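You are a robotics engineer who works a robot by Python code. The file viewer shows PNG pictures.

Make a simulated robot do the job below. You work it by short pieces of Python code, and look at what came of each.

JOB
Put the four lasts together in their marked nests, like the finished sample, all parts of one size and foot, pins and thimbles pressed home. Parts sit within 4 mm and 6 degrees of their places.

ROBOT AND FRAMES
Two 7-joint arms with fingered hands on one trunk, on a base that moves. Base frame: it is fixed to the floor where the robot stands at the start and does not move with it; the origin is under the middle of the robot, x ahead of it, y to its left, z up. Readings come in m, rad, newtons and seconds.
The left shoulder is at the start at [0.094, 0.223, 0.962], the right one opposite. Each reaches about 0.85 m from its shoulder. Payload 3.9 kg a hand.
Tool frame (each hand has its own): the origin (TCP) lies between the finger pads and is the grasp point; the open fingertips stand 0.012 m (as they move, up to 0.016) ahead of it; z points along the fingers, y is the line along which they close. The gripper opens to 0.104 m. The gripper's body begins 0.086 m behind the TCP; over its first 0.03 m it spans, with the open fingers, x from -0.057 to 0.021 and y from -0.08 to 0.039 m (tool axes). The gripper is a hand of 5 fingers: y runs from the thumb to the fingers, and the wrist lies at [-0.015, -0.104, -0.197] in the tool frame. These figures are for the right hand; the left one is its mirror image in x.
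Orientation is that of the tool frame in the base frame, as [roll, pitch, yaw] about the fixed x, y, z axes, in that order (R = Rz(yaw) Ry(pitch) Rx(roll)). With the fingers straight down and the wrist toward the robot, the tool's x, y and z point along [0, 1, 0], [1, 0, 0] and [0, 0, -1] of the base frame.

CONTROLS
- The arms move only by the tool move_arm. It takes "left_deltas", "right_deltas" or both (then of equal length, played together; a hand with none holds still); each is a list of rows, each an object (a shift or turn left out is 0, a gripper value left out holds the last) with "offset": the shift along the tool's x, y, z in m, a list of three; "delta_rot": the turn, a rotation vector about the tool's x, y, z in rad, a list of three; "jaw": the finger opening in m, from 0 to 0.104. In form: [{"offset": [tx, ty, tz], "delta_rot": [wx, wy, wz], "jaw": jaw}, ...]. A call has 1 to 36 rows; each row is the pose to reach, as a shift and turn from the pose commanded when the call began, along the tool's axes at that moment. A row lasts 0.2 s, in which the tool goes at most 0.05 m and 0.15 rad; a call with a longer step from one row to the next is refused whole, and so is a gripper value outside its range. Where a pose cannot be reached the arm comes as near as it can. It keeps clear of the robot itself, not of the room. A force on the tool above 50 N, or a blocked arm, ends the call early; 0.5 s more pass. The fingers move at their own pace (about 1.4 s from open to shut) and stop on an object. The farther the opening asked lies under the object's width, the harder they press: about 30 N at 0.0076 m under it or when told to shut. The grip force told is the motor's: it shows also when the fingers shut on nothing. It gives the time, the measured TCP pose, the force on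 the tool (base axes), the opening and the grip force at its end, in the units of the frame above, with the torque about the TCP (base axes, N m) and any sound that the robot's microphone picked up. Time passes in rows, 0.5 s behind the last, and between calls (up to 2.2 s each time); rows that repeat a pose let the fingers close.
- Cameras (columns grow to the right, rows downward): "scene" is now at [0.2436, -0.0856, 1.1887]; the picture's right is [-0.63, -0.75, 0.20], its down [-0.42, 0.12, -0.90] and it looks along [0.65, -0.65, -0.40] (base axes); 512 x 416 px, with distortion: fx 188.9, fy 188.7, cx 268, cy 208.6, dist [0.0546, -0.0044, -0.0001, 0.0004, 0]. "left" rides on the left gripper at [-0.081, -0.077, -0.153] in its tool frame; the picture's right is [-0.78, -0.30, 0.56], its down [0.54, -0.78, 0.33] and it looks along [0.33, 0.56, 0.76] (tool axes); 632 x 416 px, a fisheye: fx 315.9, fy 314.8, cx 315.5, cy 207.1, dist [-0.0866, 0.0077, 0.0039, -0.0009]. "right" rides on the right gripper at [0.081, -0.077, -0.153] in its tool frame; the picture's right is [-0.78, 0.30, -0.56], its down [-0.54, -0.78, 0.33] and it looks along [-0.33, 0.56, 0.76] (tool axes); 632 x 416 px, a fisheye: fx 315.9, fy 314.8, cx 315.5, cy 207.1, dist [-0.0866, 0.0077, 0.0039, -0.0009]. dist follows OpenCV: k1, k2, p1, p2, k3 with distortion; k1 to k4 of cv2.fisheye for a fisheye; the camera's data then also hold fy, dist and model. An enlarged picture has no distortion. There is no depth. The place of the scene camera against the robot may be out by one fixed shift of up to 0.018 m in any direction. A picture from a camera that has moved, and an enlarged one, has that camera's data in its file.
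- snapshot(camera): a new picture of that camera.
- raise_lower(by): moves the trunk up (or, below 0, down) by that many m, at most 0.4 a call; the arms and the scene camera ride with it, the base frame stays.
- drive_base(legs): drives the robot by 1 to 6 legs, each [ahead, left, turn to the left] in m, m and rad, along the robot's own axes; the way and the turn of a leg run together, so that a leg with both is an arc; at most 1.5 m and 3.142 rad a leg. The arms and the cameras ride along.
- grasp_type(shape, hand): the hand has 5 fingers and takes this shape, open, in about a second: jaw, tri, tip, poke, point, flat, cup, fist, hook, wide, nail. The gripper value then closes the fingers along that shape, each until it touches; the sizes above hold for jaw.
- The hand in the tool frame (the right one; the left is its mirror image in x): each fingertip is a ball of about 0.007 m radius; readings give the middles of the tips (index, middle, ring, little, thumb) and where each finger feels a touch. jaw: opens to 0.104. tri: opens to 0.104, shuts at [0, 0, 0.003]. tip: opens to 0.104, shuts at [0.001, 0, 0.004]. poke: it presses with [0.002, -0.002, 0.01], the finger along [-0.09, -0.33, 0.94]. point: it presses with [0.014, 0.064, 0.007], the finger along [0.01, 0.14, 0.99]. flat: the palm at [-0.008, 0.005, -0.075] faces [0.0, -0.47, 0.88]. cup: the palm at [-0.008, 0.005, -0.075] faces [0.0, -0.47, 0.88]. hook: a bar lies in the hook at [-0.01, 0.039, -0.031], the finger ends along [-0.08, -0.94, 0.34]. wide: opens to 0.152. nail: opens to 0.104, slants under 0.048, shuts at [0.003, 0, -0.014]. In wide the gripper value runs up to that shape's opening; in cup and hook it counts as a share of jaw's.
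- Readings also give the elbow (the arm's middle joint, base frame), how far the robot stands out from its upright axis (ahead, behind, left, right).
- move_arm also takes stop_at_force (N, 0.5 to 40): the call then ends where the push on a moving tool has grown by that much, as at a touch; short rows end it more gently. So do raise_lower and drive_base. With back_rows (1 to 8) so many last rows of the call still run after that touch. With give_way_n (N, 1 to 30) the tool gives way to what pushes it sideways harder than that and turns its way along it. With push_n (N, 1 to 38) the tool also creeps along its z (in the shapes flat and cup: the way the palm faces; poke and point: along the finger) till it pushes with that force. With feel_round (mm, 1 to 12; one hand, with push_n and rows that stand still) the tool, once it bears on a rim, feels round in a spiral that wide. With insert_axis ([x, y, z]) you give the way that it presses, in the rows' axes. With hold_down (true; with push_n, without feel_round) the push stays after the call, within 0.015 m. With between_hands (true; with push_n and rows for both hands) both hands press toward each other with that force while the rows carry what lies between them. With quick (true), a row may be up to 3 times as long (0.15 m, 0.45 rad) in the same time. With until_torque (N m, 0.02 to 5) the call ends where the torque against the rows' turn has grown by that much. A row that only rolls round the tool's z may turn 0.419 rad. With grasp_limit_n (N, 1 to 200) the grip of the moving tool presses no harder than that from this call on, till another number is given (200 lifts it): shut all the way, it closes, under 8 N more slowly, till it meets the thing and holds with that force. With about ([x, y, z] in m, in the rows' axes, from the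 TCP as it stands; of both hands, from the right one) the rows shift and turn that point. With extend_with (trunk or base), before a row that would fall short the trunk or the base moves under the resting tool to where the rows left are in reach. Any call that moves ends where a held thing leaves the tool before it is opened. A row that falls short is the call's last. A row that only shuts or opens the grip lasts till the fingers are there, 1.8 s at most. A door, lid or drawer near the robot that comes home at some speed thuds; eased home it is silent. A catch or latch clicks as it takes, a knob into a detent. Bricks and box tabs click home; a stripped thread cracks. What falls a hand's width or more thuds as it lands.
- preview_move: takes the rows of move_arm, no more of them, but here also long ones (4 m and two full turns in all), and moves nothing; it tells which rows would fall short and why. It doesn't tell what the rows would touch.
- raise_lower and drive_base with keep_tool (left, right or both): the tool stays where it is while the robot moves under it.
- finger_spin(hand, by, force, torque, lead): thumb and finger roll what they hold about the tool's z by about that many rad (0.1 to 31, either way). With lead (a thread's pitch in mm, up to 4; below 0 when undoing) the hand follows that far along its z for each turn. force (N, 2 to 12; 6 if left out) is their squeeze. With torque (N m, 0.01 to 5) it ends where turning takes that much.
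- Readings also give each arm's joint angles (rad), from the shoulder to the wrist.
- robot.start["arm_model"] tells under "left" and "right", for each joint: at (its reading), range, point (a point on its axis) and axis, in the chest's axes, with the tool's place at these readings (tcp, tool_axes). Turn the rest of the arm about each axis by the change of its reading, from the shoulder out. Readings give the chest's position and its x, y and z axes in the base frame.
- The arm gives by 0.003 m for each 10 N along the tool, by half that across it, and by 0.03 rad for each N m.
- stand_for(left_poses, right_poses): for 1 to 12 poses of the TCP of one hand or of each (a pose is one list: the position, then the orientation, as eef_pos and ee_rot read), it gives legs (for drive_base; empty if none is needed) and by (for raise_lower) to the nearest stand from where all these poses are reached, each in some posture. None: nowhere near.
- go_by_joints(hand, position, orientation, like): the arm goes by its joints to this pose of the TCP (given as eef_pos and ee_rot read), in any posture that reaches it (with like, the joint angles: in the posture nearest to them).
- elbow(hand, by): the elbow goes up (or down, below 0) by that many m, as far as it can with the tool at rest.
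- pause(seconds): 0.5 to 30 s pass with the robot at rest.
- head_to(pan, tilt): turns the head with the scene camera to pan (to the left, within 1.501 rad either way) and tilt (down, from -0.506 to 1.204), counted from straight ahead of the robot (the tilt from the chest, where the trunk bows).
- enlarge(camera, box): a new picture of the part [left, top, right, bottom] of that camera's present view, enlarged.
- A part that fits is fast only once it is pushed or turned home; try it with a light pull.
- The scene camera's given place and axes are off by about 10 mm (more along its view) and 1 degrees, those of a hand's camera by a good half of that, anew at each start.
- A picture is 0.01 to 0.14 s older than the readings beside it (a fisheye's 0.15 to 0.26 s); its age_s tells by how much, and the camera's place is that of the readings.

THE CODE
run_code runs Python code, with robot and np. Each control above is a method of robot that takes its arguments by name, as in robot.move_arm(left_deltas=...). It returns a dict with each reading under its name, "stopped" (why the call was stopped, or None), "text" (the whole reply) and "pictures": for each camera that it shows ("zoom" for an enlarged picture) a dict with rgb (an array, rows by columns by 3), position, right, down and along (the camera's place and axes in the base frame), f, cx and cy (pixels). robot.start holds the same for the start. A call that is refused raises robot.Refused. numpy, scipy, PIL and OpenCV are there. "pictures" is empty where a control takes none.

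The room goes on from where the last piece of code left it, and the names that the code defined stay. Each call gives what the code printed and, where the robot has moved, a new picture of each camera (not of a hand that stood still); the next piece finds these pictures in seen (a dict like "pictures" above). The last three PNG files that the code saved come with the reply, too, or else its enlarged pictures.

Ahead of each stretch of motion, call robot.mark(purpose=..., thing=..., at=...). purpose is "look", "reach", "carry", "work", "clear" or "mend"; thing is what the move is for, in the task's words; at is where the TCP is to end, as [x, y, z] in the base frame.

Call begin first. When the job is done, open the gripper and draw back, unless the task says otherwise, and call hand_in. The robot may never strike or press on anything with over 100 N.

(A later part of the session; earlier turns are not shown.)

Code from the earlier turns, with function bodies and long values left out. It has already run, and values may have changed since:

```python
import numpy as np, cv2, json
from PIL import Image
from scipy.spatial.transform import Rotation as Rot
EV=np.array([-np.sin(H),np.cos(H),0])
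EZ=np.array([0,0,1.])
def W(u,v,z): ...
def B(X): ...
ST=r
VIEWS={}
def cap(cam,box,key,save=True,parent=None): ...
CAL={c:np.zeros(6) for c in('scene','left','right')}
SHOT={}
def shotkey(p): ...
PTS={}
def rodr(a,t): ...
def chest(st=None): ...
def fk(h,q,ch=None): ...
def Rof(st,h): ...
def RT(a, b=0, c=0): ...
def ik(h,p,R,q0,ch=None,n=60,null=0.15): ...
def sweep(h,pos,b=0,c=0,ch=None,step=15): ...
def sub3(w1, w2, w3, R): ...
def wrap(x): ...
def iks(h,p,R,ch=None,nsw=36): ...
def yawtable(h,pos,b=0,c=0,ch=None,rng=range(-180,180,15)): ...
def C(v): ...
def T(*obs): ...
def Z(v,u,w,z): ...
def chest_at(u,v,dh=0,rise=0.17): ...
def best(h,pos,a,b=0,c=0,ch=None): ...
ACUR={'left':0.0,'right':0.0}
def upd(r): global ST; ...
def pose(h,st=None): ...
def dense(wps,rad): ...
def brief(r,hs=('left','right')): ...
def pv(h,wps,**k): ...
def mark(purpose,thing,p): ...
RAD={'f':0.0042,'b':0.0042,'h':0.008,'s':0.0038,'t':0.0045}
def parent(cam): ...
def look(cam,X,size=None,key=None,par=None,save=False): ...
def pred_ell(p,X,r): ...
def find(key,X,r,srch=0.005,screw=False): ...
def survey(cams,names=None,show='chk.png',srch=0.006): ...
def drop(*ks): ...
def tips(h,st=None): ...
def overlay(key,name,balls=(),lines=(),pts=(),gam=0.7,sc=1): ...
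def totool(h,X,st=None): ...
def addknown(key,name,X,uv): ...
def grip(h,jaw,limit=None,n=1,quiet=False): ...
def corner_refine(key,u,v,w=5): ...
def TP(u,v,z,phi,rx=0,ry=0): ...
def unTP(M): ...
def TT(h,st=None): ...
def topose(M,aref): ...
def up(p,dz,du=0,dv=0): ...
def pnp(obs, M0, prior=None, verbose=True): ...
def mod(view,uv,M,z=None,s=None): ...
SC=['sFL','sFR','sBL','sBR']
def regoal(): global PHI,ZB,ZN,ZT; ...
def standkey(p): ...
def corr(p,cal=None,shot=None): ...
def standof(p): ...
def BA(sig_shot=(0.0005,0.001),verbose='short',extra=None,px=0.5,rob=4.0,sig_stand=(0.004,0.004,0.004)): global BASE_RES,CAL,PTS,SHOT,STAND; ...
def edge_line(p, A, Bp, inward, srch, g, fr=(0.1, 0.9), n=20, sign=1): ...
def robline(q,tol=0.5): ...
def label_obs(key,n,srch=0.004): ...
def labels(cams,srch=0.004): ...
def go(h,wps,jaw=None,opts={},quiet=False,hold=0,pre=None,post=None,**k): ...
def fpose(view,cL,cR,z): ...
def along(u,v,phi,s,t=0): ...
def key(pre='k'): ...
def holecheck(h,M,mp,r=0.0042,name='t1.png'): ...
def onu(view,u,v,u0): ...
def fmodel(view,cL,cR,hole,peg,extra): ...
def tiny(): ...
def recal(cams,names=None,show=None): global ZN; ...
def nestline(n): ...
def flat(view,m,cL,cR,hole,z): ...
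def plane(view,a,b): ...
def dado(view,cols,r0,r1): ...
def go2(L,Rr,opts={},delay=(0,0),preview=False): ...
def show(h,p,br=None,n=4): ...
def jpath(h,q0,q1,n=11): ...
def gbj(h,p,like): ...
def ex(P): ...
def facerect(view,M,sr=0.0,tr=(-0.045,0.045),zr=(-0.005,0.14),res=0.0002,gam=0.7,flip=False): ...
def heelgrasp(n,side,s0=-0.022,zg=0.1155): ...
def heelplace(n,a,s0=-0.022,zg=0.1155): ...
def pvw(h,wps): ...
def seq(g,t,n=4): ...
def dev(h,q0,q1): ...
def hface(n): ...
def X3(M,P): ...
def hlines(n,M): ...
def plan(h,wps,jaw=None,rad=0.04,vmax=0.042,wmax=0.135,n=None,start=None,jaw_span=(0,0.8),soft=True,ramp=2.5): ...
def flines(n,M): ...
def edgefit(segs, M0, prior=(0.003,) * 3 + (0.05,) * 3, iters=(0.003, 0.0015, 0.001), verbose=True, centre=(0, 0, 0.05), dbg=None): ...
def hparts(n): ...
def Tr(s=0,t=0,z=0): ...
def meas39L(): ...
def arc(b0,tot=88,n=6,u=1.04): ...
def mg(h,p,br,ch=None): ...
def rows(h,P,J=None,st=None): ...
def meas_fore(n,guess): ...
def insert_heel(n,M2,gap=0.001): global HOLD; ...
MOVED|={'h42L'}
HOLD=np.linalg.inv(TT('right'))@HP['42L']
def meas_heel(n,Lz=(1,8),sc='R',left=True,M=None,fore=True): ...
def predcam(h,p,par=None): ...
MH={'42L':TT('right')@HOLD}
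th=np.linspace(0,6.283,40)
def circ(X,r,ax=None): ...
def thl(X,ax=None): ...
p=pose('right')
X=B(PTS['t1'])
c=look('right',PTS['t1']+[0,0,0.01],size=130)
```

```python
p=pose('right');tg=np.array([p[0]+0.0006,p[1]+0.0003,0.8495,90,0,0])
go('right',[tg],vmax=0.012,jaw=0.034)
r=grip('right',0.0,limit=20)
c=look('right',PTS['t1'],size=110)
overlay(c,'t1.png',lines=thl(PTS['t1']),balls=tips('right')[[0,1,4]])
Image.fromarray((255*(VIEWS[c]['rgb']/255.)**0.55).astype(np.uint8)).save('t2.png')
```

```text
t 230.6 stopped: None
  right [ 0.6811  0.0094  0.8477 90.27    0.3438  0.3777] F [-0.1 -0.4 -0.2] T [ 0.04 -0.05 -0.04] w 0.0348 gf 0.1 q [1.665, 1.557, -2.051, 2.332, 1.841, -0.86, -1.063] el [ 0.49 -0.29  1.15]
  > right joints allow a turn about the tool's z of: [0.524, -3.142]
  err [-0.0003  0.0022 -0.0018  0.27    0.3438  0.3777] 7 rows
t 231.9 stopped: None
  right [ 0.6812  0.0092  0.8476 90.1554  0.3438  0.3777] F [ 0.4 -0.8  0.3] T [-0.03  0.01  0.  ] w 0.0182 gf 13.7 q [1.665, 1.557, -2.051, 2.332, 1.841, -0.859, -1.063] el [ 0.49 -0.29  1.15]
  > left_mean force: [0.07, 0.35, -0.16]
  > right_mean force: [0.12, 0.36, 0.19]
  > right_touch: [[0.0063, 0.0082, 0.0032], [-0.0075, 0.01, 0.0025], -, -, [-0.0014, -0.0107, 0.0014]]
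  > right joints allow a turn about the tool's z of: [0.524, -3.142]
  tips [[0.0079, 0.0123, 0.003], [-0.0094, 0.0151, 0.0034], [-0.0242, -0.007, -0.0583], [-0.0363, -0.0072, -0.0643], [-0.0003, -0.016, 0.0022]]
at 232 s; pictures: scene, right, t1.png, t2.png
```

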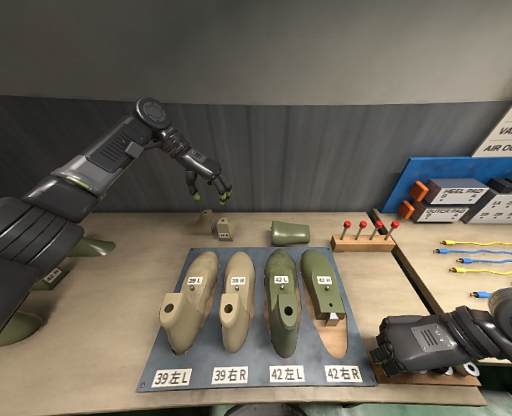

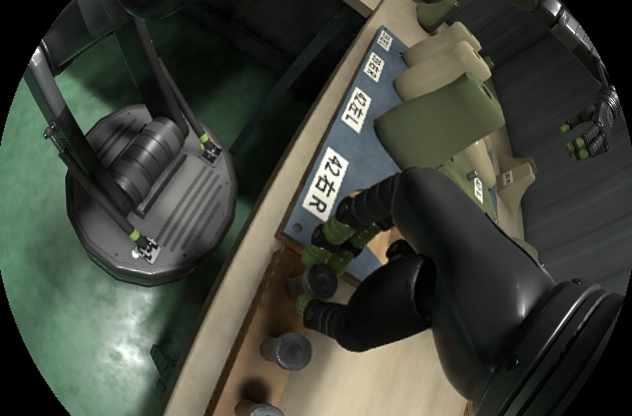

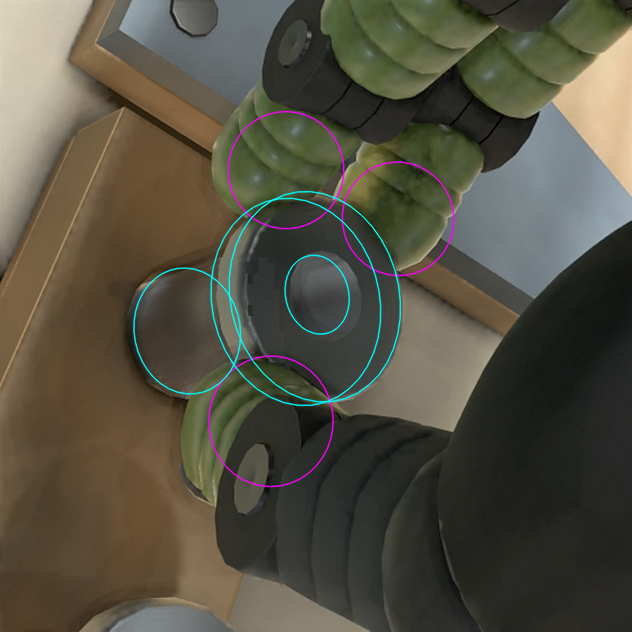

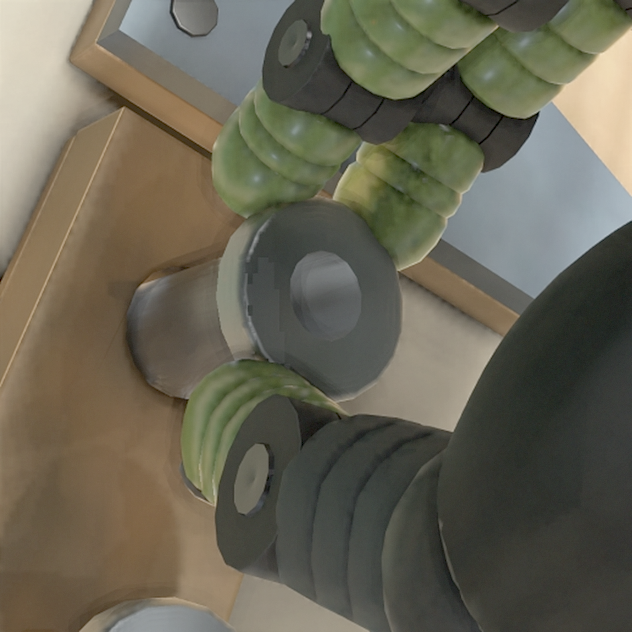

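```python
r=robot.snapshot(camera='right');print(list(r.keys()));print(r['text'][:600])
```

```text
['stopped', 'text', 'taken', 'pictures']
taken
at 232 s; pictures: none, as the robot has not moved
```

```python
def camT(p):
    M=np.eye(4);M[:3,:3]=np.stack([p['right'],p['down'],p['along']],1);M[:3,3]=p['position'];return M
CT={h:np.linalg.inv(TT(h,robot.start))@camT(robot.start['pictures'][h]) for h in('left','right')}
print(CT['right'].round(4))
for h in CT:
    M=camT(parent(h))@np.linalg.inv(CT[h]);print(h,topose(M,ACUR[h]),pose(h))
ks=[k for k in VIEWS if VIEWS[k]['cam']=='right'][-30:]
seen_=set()
for k in ks:
    p=VIEWS[k]
    if shotkey(p) in seen_:continue
    seen_.add(shotkey(p));M=np.eye(4);M[:3,:3]=p['pR'];M[:3,3]=p['pp'];M=M@np.linalg.inv(CT['right'])
    print(k,p['state']['clock'],topose(M,90),topose(TT('right',p['state']),90),B(SHOT.get(shotkey(p),np.zeros(6))[:3])*1000)
```

```text
[[-0.7761 -0.5354 -0.3335  0.0831]
 [ 0.2963 -0.7762  0.5565 -0.0772]
 [-0.5567  0.333   0.761  -0.1518]
 [ 0.      0.      0.      1.    ]]
left [  1.0335   0.4168   1.     -99.7589  -0.2079   0.2638] [  1.0292   0.4162   0.9995 -99.8374  -0.2292  -0.0233]
right [ 0.6812  0.0092  0.8487 90.2335  0.3277  0.4264] [ 0.6812  0.0092  0.8476 90.1554  0.3438  0.3777]
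v424 214.7 [ 0.7509  0.2144  0.9786 90.2903 -3.8462  0.1219] [ 0.7509  0.2146  0.9779 90.3846 -3.7815  0.1485] [-0.0414  0.0621 -0.2232]
v465 218.6 [ 0.7509  0.2145  0.9792 90.3245 -3.725   0.0301] [ 0.751   0.2118  0.9779 90.3273 -3.7815  0.034 ] [ 0.3609 -0.9068 -0.8012]
v496 228.5 [ 0.6811  0.0092  0.881  89.7532 -0.233  -0.4949] [ 0.6808  0.0069  0.8813 89.7543 -0.2292 -0.4923] [ 0.1441 -1.3089  0.0835]
v513 231.9 [ 0.6812  0.0092  0.8487 90.2335  0.3277  0.4264] [ 0.6812  0.0092  0.8476 90.1554  0.3438  0.3777] [0. 0. 0.]
at 232 s; pictures: none, as the robot has not moved
```

```python
p=pose('right');H42L=X3(MH['42L'],hface('42L')[2])[0];print(B(H42L))
mark('carry','thimble for last 42L',B(H42L)+[0,0,0.02])
go('right',[up(p,0.024)],vmax=0.005,soft=False,ramp=3,opts={'stop_at_force':10})
print(np.array(ST['right_fingertips']))
c=look('right',X3(TT('right'),[0,0,0.015])[0],size=110)
Image.fromarray((255*(VIEWS[c]['rgb']/255.)**0.55).astype(np.uint8)).save('t2.png')
k=look('left',H42L,size=60);overlay(k,'t1.png',lines=hlines('42L',MH['42L']))
```

```text
[0.7447 0.218  0.9437]
t 233.6 stopped: None
  right [ 0.6805  0.0089  0.8732 90.0981  0.3438  0.3777] F [ 0.1  0.4 -0.3] T [-0.02 -0.01  0.01] w 0.0177 gf 14.1 q [1.703, 1.587, -1.991, 2.36, 1.878, -0.934, -1.031] el [ 0.48 -0.29  1.15]
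  > right_touch: [[0.0065, 0.0083, 0.0023], [-0.0076, 0.0101, 0.0033], -, -, [-0.0009, -0.0114, 0.0023]]
  > right joints allow a turn about the tool's z of: [0.349, -2.967]
  err [-0.0007 -0.0003  0.0016 -0.0573 -0.      0.    ] 7 rows
[[ 0.0091  0.0126  0.0026]
 [-0.0094  0.0151  0.0034]
 [-0.0249 -0.0048 -0.0648]
 [-0.0371 -0.0061 -0.0705]
 [-0.0003 -0.016   0.0022]]
Traceback (most recent call last):
  File "code132", line 7, in <module>
    k=look('left',H42L,size=60);overlay(k,'t1.png',lines=hlines('42L',MH['42L']))
                                ~~~~~~~^^^^^^^^^^^^^^^^^^^^^^^^^^^^^^^^^^^^^^^^^^
  File "code25", line 4, in overlay
    p=C(key);im=np.ascontiguousarray((255*(p['rgb']/255.)**gam).astype(np.uint8))
  File "code17", line 1, in C
    def C(v): return corr(VIEWS[v])
                          ~~~~~^^^
KeyError: None
at 234 s; pictures: scene, right, t2.png
```

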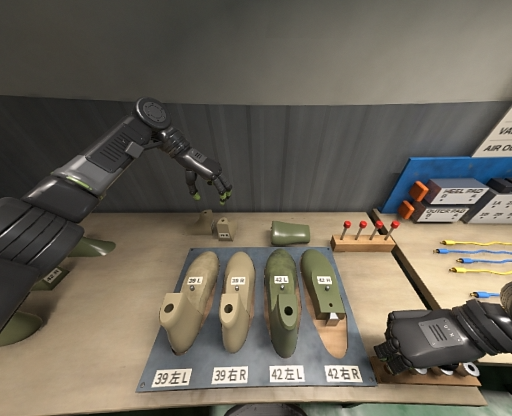

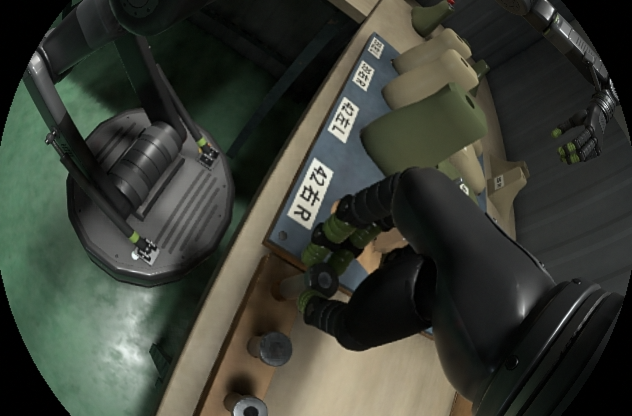

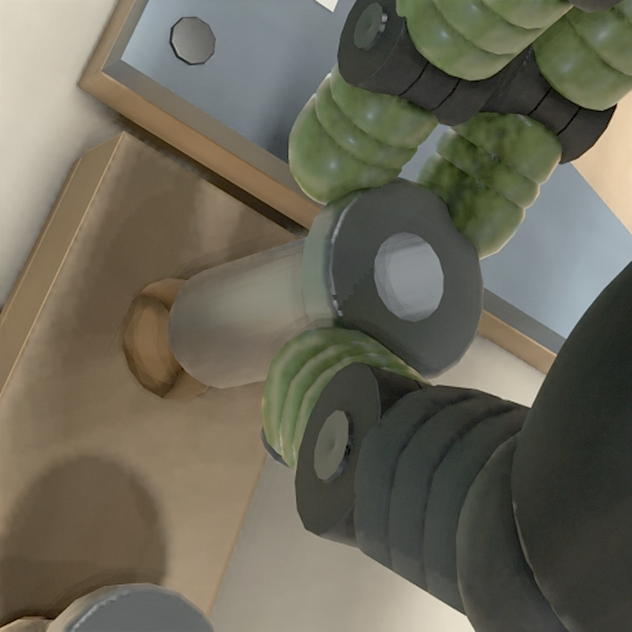

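```python
Hh=B(H42L)
go('right',[(0.69,0.03,0.96,90,0,0),(0.735,0.16,1.008,90,0,0),(Hh[0]-0.0018,Hh[1],1.003,90,0,0)],vmax=0.028,ramp=4,hold=1)
recal(['scene','right'],names=SC+['t2','t3','t4','b39R','b39L'])
c=look('right',X3(TT('right'),[0,0,0.03])[0],size=130)
b=look('scene',X3(TT('right'),[0,0,0.03])[0],size=60)
overlay(c,'t1.png',lines=hlines('42L',MH['42L'])[2:],gam=0.55);overlay(b,'t2.png',lines=hlines('42L',MH['42L'])[2:],gam=0.6)
```

```text
t 237.7 stopped: None
  right [ 0.7432  0.218   1.0035 90.3846 -0.1719 -0.0913] F [ 0.5 -0.9 -0.9] T [0.01 0.01 0.01] w 0.0166 gf 14.4 q [1.974, 0.796, -1.761, 2.279, 1.908, -0.822, -0.195] el [ 0.69 -0.19  1.23]
  > right_touch: [[0.006, 0.0069, 0.0022], [-0.0079, 0.0103, 0.0032], -, -, [-0.0004, -0.0104, 0.0027]]
  > right joints allow a turn about the tool's z of: [0.698, -3.316]
  err [ 0.0002  0.      0.0005  0.3846 -0.1719 -0.0913] 16 rows
GOAL {'39L': array([0.7829, 0.4472]), '39R': array([0.7813, 0.3312]), '42L': array([0.7755, 0.2179]), '42R': array([0.7744, 0.1021])} PHI -0.58 dz 0.0016 scale 0.998519761375033
26 obs; shots [array([ 0.1,  0.2,  0.2, -0. , -0.1,  0.2]), array([ 1. ,  0.2, -0.1, -0.3, -1.4, -1. ])]
at 238 s; pictures: scene, right, t1.png, t2.png
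```

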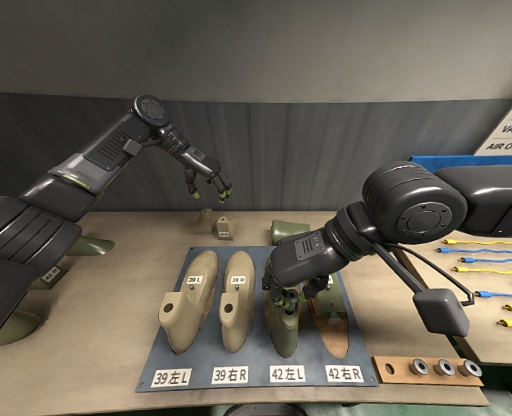

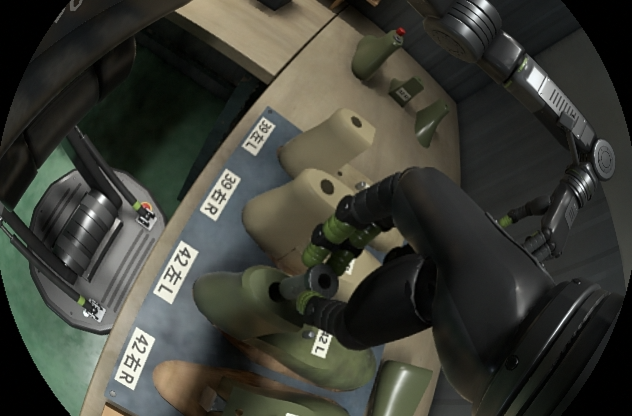

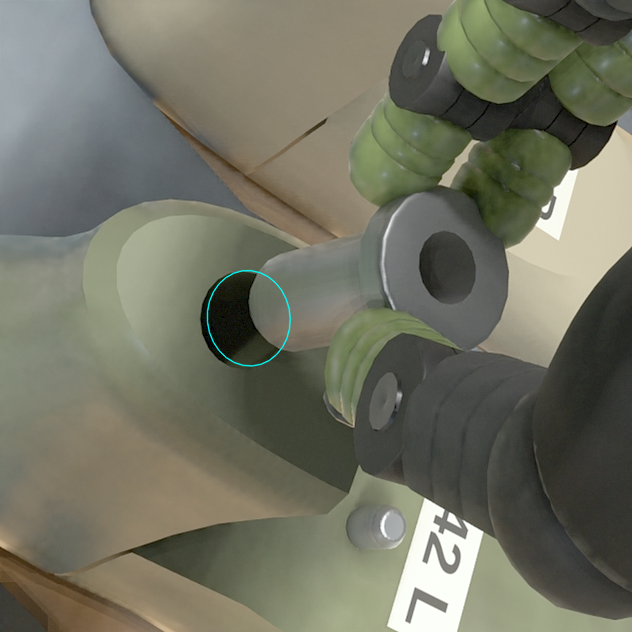

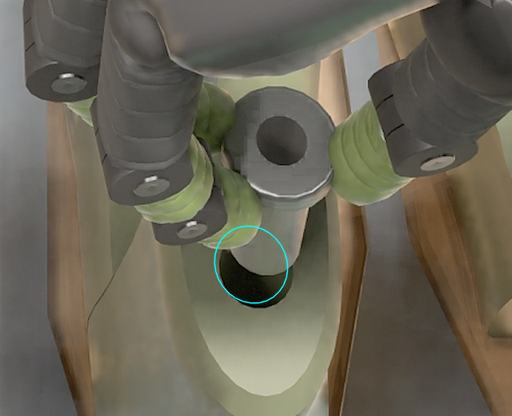

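```python
def arcof(view,X,r,half=80,mid=0):
    d=C(view)['position']-X;a0=np.arctan2(d[1],d[0])+np.radians(mid);t=a0+np.radians(np.linspace(-half,half,25))
    return np.stack([r*np.cos(t),r*np.sin(t),0*t],1)
def fitcirc(spec,X0,r,zsd=0.003,iters=(0.003,0.0015,0.0008),xysd=0.004):
    # spec: (view, half, mid)
    M=np.eye(4);M[:3,3]=X0
    M=edgefit([(v,arcof(v,X0,r,hf,md)) for v,hf,md in spec],M,prior=(xysd,xysd,zsd,1e-4,1e-4,1e-4),iters=iters,centre=(0,0,0),verbose=False)
    return M[:3,3]
def meas_thimble(H0,views,L=0.044,top0=None):
    top0=X3(TT('right'),[-0.0015,0,0.0005])[0] if top0 is None else top0
    top=fitcirc([(v,179,0) for v in views],top0,0.0047,iters=(0.003,0.0015,0.0008))
    bot=fitcirc([(v,60,0) for v in views],top-L*EZ,0.008,zsd=0.004,iters=(0.002,0.0012,0.0008))
    H=fitcirc([(v,80,0) for v in views],H0,0.0083,zsd=0.0007,iters=(0.002,0.0012,0.0008))
    print('top',B(top),'bot',B(bot),'hole',B(H),'len',np.linalg.norm(top-bot),'bot-hole',B(bot-H),'top-hole',B(top-H))
    for i,v in enumerate(views):overlay(v,'t%d.png'%(i+1),lines=[circ(top,0.0047),circ(top,0.0115),circ(bot,0.008),circ(H,0.0083)],gam=0.6,sc=1.5)
    return top,bot,H
top,bot,H=meas_thimble(H42L,[c,b])
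```

```text
top [0.7446 0.2169 1.0052] bot [0.743  0.2171 0.9631] hole [0.7437 0.2171 0.944 ] len 0.04221526272161273 bot-hole [-0.0007  0.      0.0191] top-hole [ 0.0009 -0.0001  0.0613]
at 238 s; pictures: t1.png, t2.png
```

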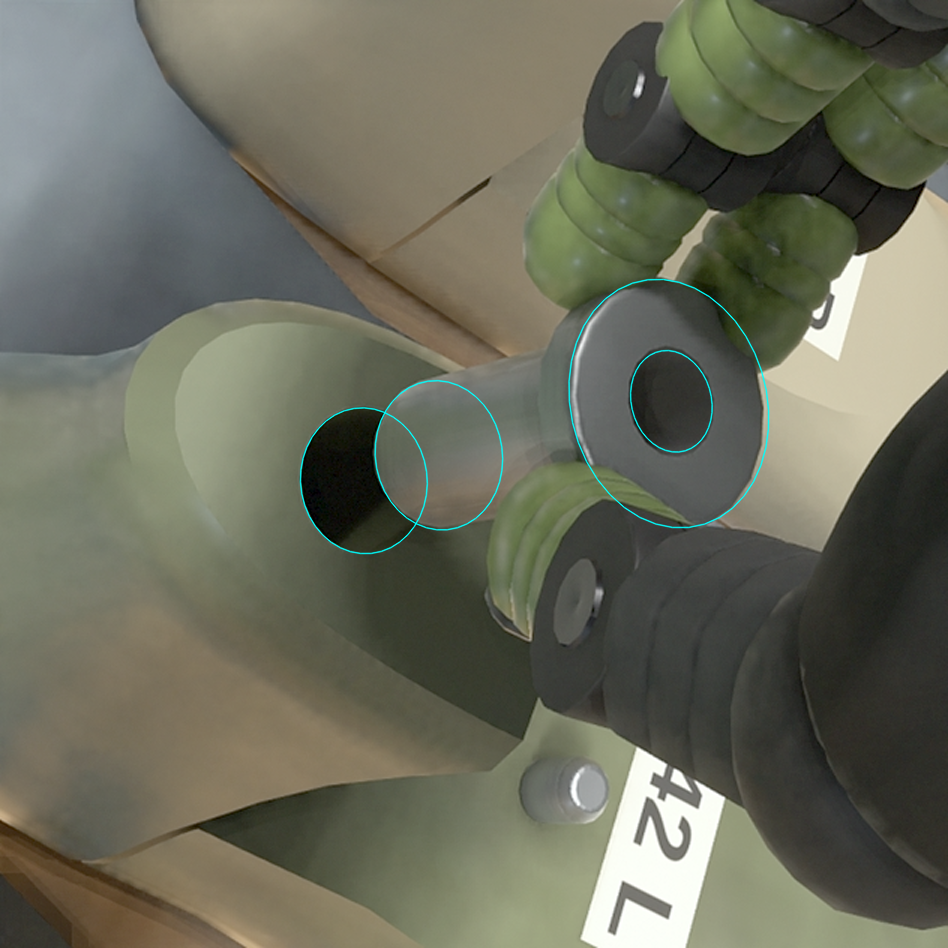

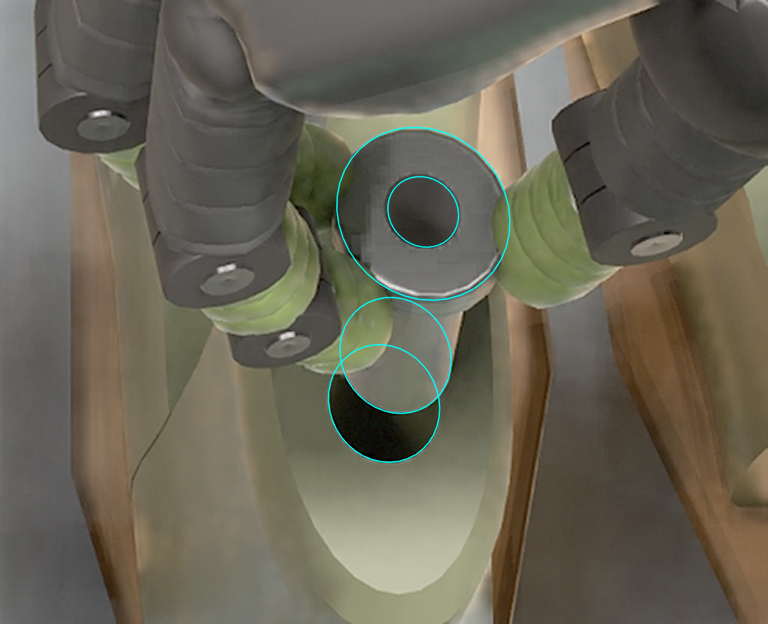

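```python
def align(h,top,bot,H,ztop,gain=0.85):
    ax=(top-bot)/np.linalg.norm(top-bot);w=np.cross(ax,EZ)*gain;Rw=Rot.from_rotvec(w).as_matrix()
    D=np.eye(4);D[:3,:3]=Rw;b2=top+Rw@(bot-top);sh=np.r_[(H-b2)[:2],ztop-top[2]];D[:3,3]=top+sh-Rw@top
    return topose(D@TT(h),ACUR[h])
tg=align('right',top,bot,H,0.9535);print(tg-pose('right'))
mark('work','thimble into heel 42L',tg)
r=go('right',[up(tg,0.0405),tg],vmax=0.004,wmax=0.015,rad=0.001,soft=False,opts={'stop_at_force':8})
c=look('right',X3(TT('right'),[0,0,0.01])[0],size=130);b=look('scene',X3(TT('right'),[0,0,0.01])[0],size=60)
overlay(c,'t1.png',gam=0.55);overlay(b,'t2.png',gam=0.6)
```

```text
[-0.0006  0.0001 -0.0518  0.0035 -1.7796  0.1876]
t 241.8 stopped: stopped in row 15 (right hand): the force on the tool changed by as much as was asked; the commanded pose now lies on the row's line, as far along as the tool got
  right [ 0.7436  0.2168  0.9557 90.2127 -2.0054 -0.1485] F [ 0.6 -0.3  1.1] T [ 0.03  0.03 -0.07] w 0.0144 gf 19.6 q [1.887, 0.787, -1.843, 2.318, 1.686, -0.737, -0.122] el [ 0.7  -0.18  1.21]
  > right_touch: [[0.0096, 0.0091, 0.0076], [-0.0066, 0.0097, 0.0031], -, -, [-0.001, -0.0121, 0.0032]]
  > right joints allow a turn about the tool's z of: [0.524, -3.316]
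  > stopped in row 15 (right hand): the force on the tool changed by as much as was asked; the commanded pose now lies on the row's line, as far along as the tool got
  err [ 0.0011 -0.0014  0.004  -0.1754 -0.0539 -0.2449] 15 rows
at 242 s; pictures: scene, right, t1.png, t2.png
```

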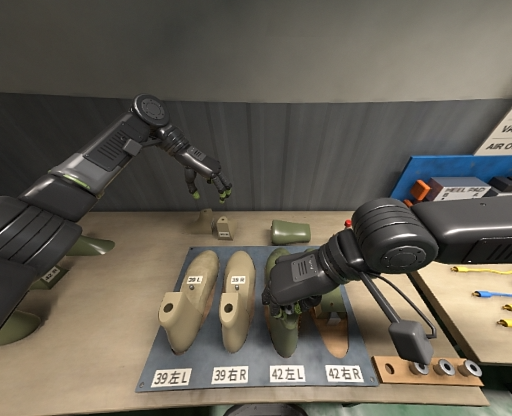

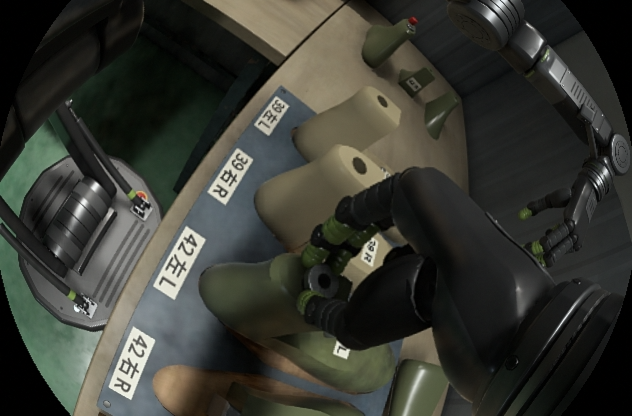

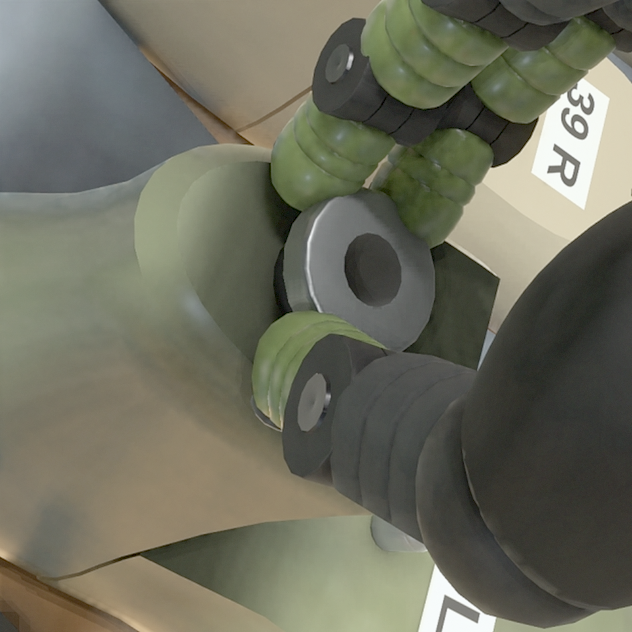

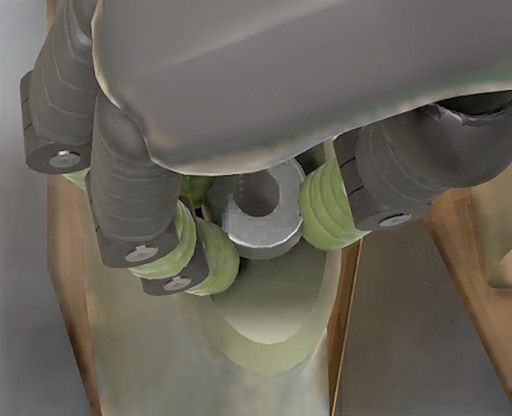

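```python
p=pose('right')
R_=rows('right',[p,p,up(p,0.003),up(p,0.011),up(p,0.017),up(p,0.018)],[0.031]*6)
r=upd(robot.move_arm(right_deltas=[{'jaw':0.031}]+R_[2:]));brief(r,('right',))
recal(['scene','right'],names=SC+['t2','t3','t4','b39R','b39L'])
c=look('right',H+0.006*EZ,size=110);b=look('scene',H+0.006*EZ,size=50)
def thimble_top(H,views,z0):
    best=None
    top=fitcirc([(v,179,0) for v in views],np.r_[H[:2],z0],0.0047,zsd=0.006,xysd=0.0006,iters=(0.004,0.002,0.001))
    print('thimble top',B(top))
    for i,v in enumerate(views):overlay(v,'t%d.png'%(i+1),lines=[circ(top,0.0047),circ(top,0.0115)],gam=0.6)
    return top
t_=thimble_top(H,[c,b],0.953)
```

```text
t 243.8 stopped: None
  right [ 0.7435  0.2186  0.9746 90.3273 -2.0054 -0.1485] F [-0.3 -0.6 -0.6] T [0.01 0.01 0.01] w 0.0317 gf 0.1 q [1.915, 0.792, -1.803, 2.313, 1.749, -0.771, -0.14] el [ 0.7  -0.18  1.22]
  > right joints allow a turn about the tool's z of: [0.524, -3.316]
GOAL {'39L': array([0.7829, 0.4472]), '39R': array([0.7814, 0.3313]), '42L': array([0.7755, 0.218 ]), '42R': array([0.7744, 0.1022])} PHI -0.58 dz 0.0017 scale 0.9984727792120486
24 obs; shots [array([ 0.1,  0.1,  0.1,  0. , -0.2,  0.1]), array([-1. , -0.5, -1.6,  0.6,  0.5,  0.1])]
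thimble top [0.7437 0.2172 0.9517]
at 244 s; pictures: scene, right, t1.png, t2.png
```

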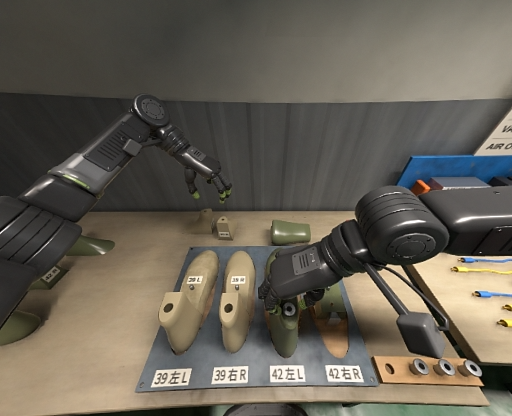

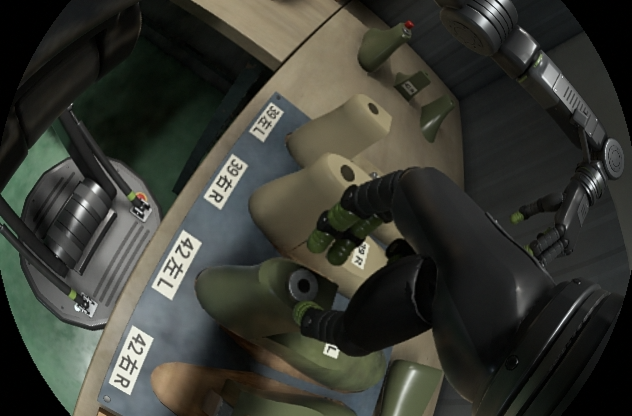

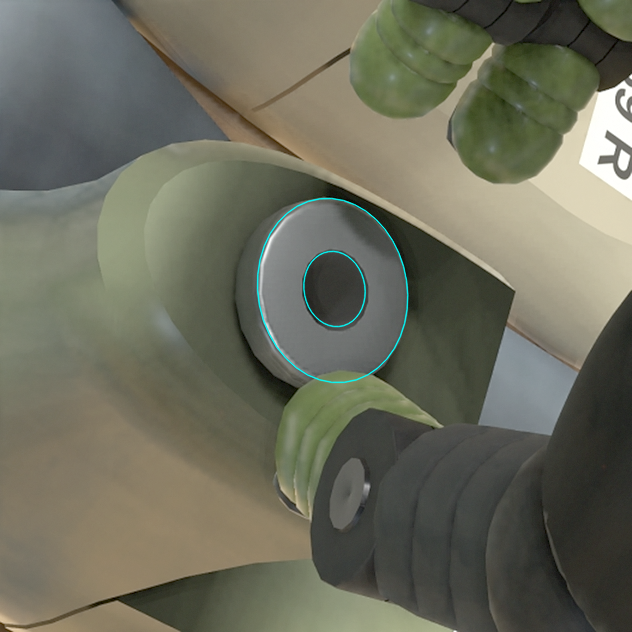

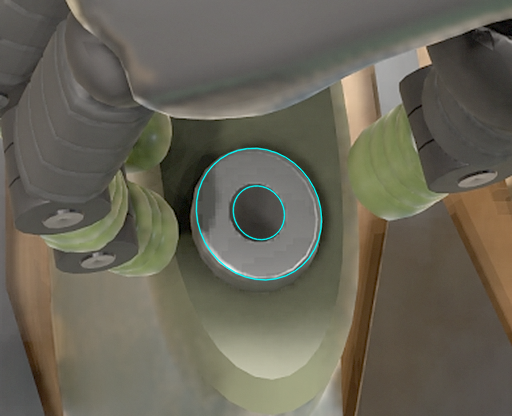

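```python
p=pose('right');pc=topose(np.r_[np.c_[Rof(ST,'right'),W(*p[:3])],[[0,0,0,1]]],90)
tgp=np.array([p[0],p[1]-0.0025,0.968,90,0,0]);mark('work','thimble in heel 42L',up(tgp,-0.01))
go('right',[tgp],jaw=0.0,jaw_span=None,vmax=0.003,soft=False,post=0.0)
print(np.array(ST['right_fingertips']))
p=pose('right')
r=go('right',[up(p,-0.019)],vmax=0.0025,soft=False,ramp=1,opts={'stop_at_force':25})
print(np.array(ST['right_fingertips']))
c=look('right',H+0.006*EZ,size=110);b=look('scene',H+0.006*EZ,size=50)
overlay(c,'t1.png',gam=0.55,lines=[circ(t_,0.0115)]);overlay(b,'t2.png',gam=0.6,lines=[circ(t_,0.0115)])
```

```text
t 245.5 stopped: None
  right [ 0.7431  0.2168  0.9676 89.7543 -0.2865  0.3777] F [ 0.7 -0.6 -0.1] T [0.04 0.03 0.01] w 0.0002 gf 5.3 q [1.897, 0.792, -1.81, 2.299, 1.768, -0.778, -0.148] el [ 0.7  -0.18  1.21]
  > right joints allow a turn about the tool's z of: [0.698, -3.316]
  err [-0.0004  0.0008 -0.0004 -0.2457 -0.2865  0.3777] 6 rows
[[ 0.0086  0.0044  0.0044]
 [-0.0085  0.0058  0.0036]
 [-0.0245 -0.0072 -0.0539]
 [-0.0363 -0.0077 -0.0622]
 [-0.0001 -0.0063  0.003 ]]
t 247.8 stopped: stopped in row 9 (right hand): the force on the tool changed by as much as was asked; the commanded pose now lies on the row's line, as far along as the tool got
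  right [ 0.7473  0.2178  0.9625 89.4105 -0.6875 -0.3777] F [ 1.1 -0.3  1.8] T [-0.    0.01  0.01] w 0.0002 gf 20.4 q [1.873, 0.794, -1.81, 2.295, 1.735, -0.761, -0.145] el [ 0.71 -0.18  1.21]
  > right joints allow a turn about the tool's z of: [0.698, -3.316]
  > heard: snap
  > stopped in row 9 (right hand): the force on the tool changed by as much as was asked; the commanded pose now lies on the row's line, as far along as the tool got
  err [ 0.0041  0.0009  0.0139 -0.3438 -0.4011 -0.7555] 9 rows
[[ 0.0102  0.0026  0.0036]
 [-0.0071  0.0031  0.003 ]
 [-0.025  -0.0051 -0.0652]
 [-0.0375 -0.0062 -0.0705]
 [ 0.0016 -0.0014  0.0017]]
at 248 s; pictures: scene, right, t1.png, t2.png
```

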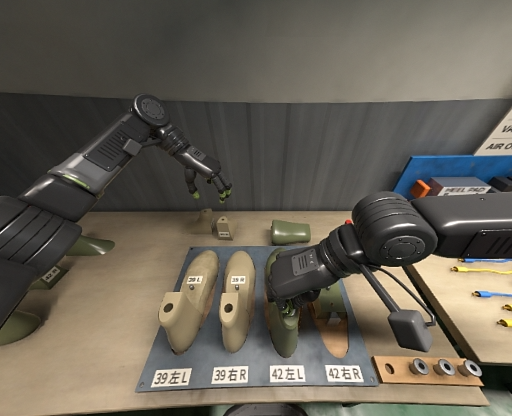

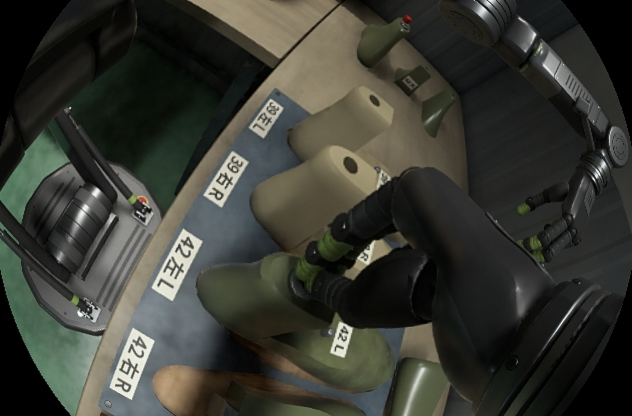

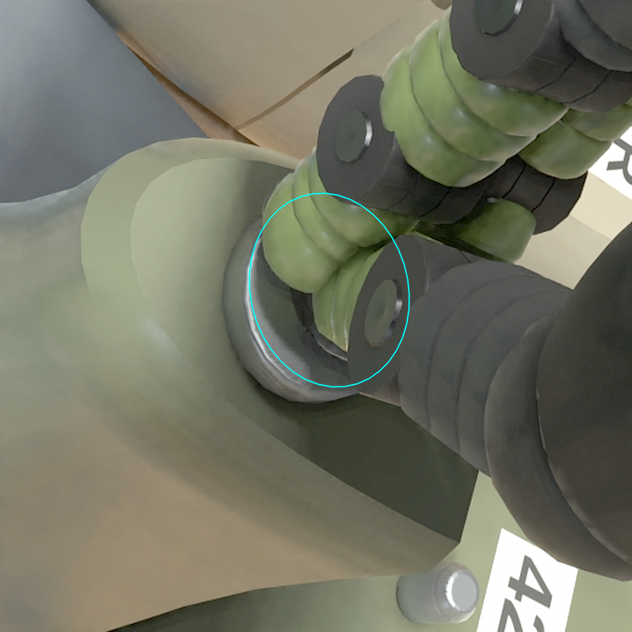

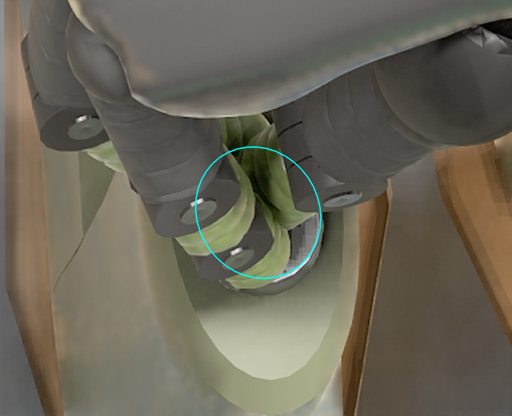

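```python
HH={'42L':H};MOVED|={'t1'}
def to_thimble(t,via=()):
    p=pose('right');X=B(PTS[t]);mark('reach','thimble',(X[0],X[1],0.849))
    go('right',[up(p,0.035)]+list(via)+[(X[0]+0.02,X[1]+0.05,0.985,90,0,0),(X[0],X[1]+0.0005,0.93,90,0,0),(X[0],X[1]+0.0005,0.876,90,0,0)],jaw=0.035,jaw_span=(0.2,0.7),rad=0.025,vmax=0.038,ramp=3,hold=1)
    recal(['scene','right'],names=SC+[n for n in['t2','t3','t4','b39R','b39L'] if n not in MOVED])
    global TR_
    TR_=camT(C(look('right',PTS[t]+[0,0,0.005],size=120,key='k_'+t)))@np.linalg.inv(CTC['right'])
    overlay('k_'+t,'t3.png',lines=thl(PTS[t]),gam=0.55);print('true tool',topose(TR_,90),'thimble',B(PTS[t]))
def calCT():
    global CTC
    CTC={}
    for h in CT:
        c=CAL[h];D=np.eye(4);D[:3,:3]=Rot.from_rotvec(c[3:]).as_matrix();D[:3,3]=c[:3];CTC[h]=CT[h]@D
calCT()
to_thimble('t2')
b=look('scene',H+0.004*EZ,size=50);t_=thimble_top(H,[b],0.949)
```

```text
t 252.2 stopped: None
  right [ 0.681  -0.0393  0.8746 89.8689  0.     -0.0913] F [-0.7  0.9  0.5] T [ 0.01 -0.01  0.03] w 0.0355 gf 0.0 q [1.625, 1.716, -1.861, 2.283, 1.993, -1.052, -1.227] el [ 0.44 -0.29  1.14]
  > right joints allow a turn about the tool's z of: [0.698, -2.793]
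  err [ 0.0009  0.0003 -0.0014 -0.1311  0.     -0.0913] 15 rows
GOAL {'39L': array([0.7829, 0.4472]), '39R': array([0.7814, 0.3313]), '42L': array([0.7756, 0.218 ]), '42R': array([0.7745, 0.1022])} PHI -0.56 dz 0.0017 scale 0.9982194470434053
29 obs; shots [array([ 0.2, -1.3,  0.8,  1.8,  0.5,  1.6]), array([-1.3,  0.8, -0.2,  0.7, -0.8, -1.6])]
true tool [ 0.6799 -0.0396  0.8747 89.8795  0.0131  0.0659] thimble [ 0.68   -0.04    0.8481]
thimble top [0.7435 0.2169 0.9522]
at 252 s; pictures: scene, right, t3.png, t1.png
```

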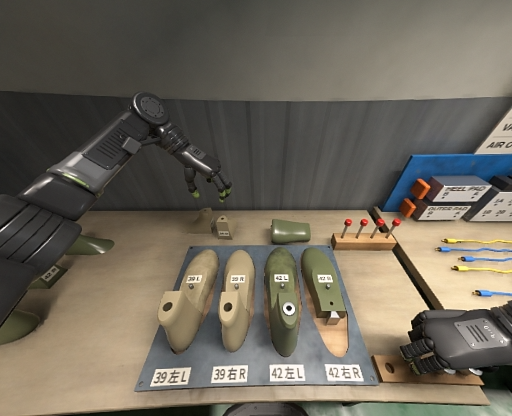

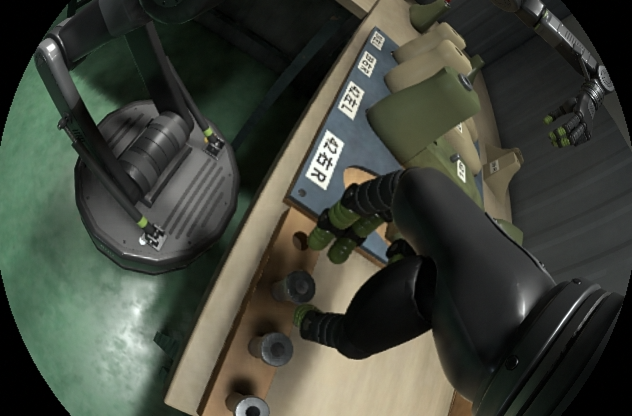

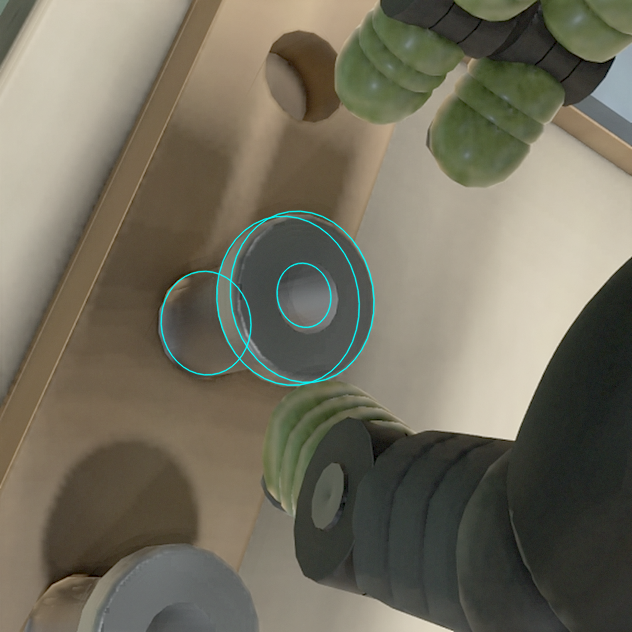

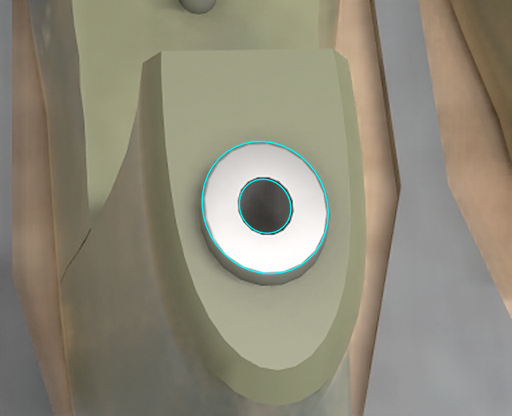

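```python
A_,B_=Z(b,162,50,0.944),Z(b,337,49,0.944);print(A_,B_,(A_+B_)/2,'back',Z(b,273,371,0.944))
for z in (0.948,0.950,0.952):print(z,Z(b,265.5,206,z))
k=look('right',H+0.004*EZ,size=45);overlay(k,'t1.png',gam=0.55,lines=[circ(H+0.004*EZ,0.012),circ(H,0.012)])
Xs=W(0.786,0.827,0.94);k2=look('right',Xs,size=24);overlay(k2,'t2.png',gam=0.55)
k3=look('scene',Xs,size=40);print(k3)
```

```text
[0.7763 0.2331 0.944 ] [0.7758 0.1984 0.944 ] [0.776  0.2157 0.944 ] back [0.7189 0.2173 0.944 ]
0.948 [0.745  0.2162 0.948 ]
0.95 [0.7443 0.2165 0.95  ]
0.952 [0.7435 0.2167 0.952 ]
None
at 252 s; pictures: t1.png, t2.png
```

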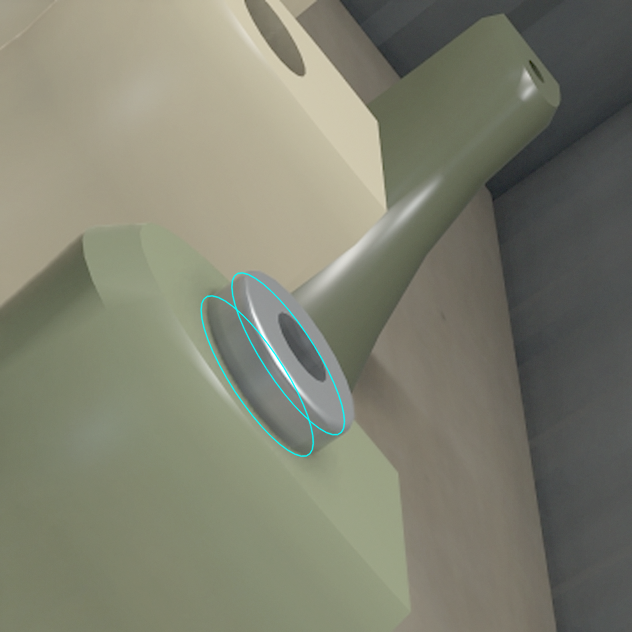

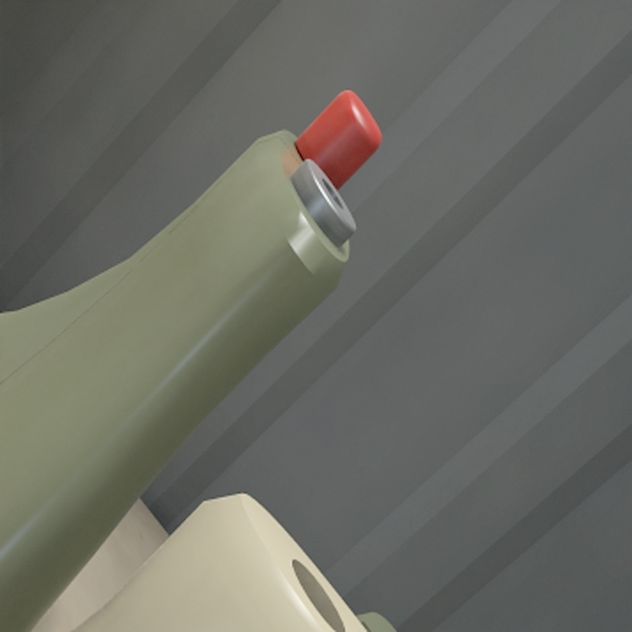

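```python
def pick_thimble(t,du=0.0018,dv=0.0005):
    tt=topose(TR_,90);X=B(PTS[t]);p=pose('right');d=np.r_[X[0]+du,X[1]+dv,X[2]]-tt[:3];print('move',d)
    go('right',[p+np.r_[d,0,0,0]],vmax=0.012,jaw=0.034,quiet=True)
    r=grip('right',0.0,limit=20);MOVED.add(t)
    return r
r=pick_thimble('t2')
ok=0.012<r['right_grip_width']<0.026
if ok:
    p=pose('right');Hh=np.array([0.7506,0.3324,0.944]);mark('carry','thimble for last 39R',Hh+[0,0,0.012])
    go('right',[up(p,0.022)],vmax=0.005,soft=False,ramp=3,opts={'stop_at_force':10})
c=look('right',X3(TT('right'),[0,0,0.015])[0],size=110);overlay(c,'t1.png',gam=0.55)
```

```text
move [ 0.0019  0.0001 -0.0266]
t 255.2 stopped: None
  right [ 0.6812 -0.039   0.8484 89.8689  0.     -0.0913] F [0.4 0.3 0. ] T [-0.02  0.01  0.  ] w 0.0163 gf 20.1 q [1.573, 1.682, -1.911, 2.251, 1.963, -0.972, -1.272] el [ 0.45 -0.29  1.14]
  > left_mean force: [0.19, -0.08, -0.2]
  > right_mean force: [-0.1, 0.08, 0.3]
  > right_touch: [[0.0076, 0.0083, 0.0046], [-0.0065, 0.0088, 0.004], -, -, [0.0, -0.0131, 0.003]]
  > right joints allow a turn about the tool's z of: [0.873, -2.967]
  tips [[0.0084, 0.0132, 0.0038], [-0.0087, 0.013, 0.0042], [-0.0249, -0.0064, -0.0572], [-0.0356, -0.0081, -0.0631], [0.0004, -0.0193, 0.0031]]
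t 257.1 stopped: None
  right [ 0.6824 -0.0394  0.8711 89.8689  0.     -0.0913] F [ 0.1  0.  -0.9] T [-0.01 -0.03  0.01] w 0.0106 gf 20.2 q [1.599, 1.705, -1.85, 2.274, 1.991, -1.038, -1.234] el [ 0.44 -0.29  1.14]
  > right_touch: [[0.0055, 0.0053, 0.0003], [-0.0057, 0.009, 0.0022], -, -, [0.0007, -0.0075, -0.0003]]
  > right joints allow a turn about the tool's z of: [0.698, -2.793]
  err [ 0.0012 -0.0003  0.0007  0.      0.      0.    ] 7 rows
at 257 s; pictures: scene, right, t1.png
```

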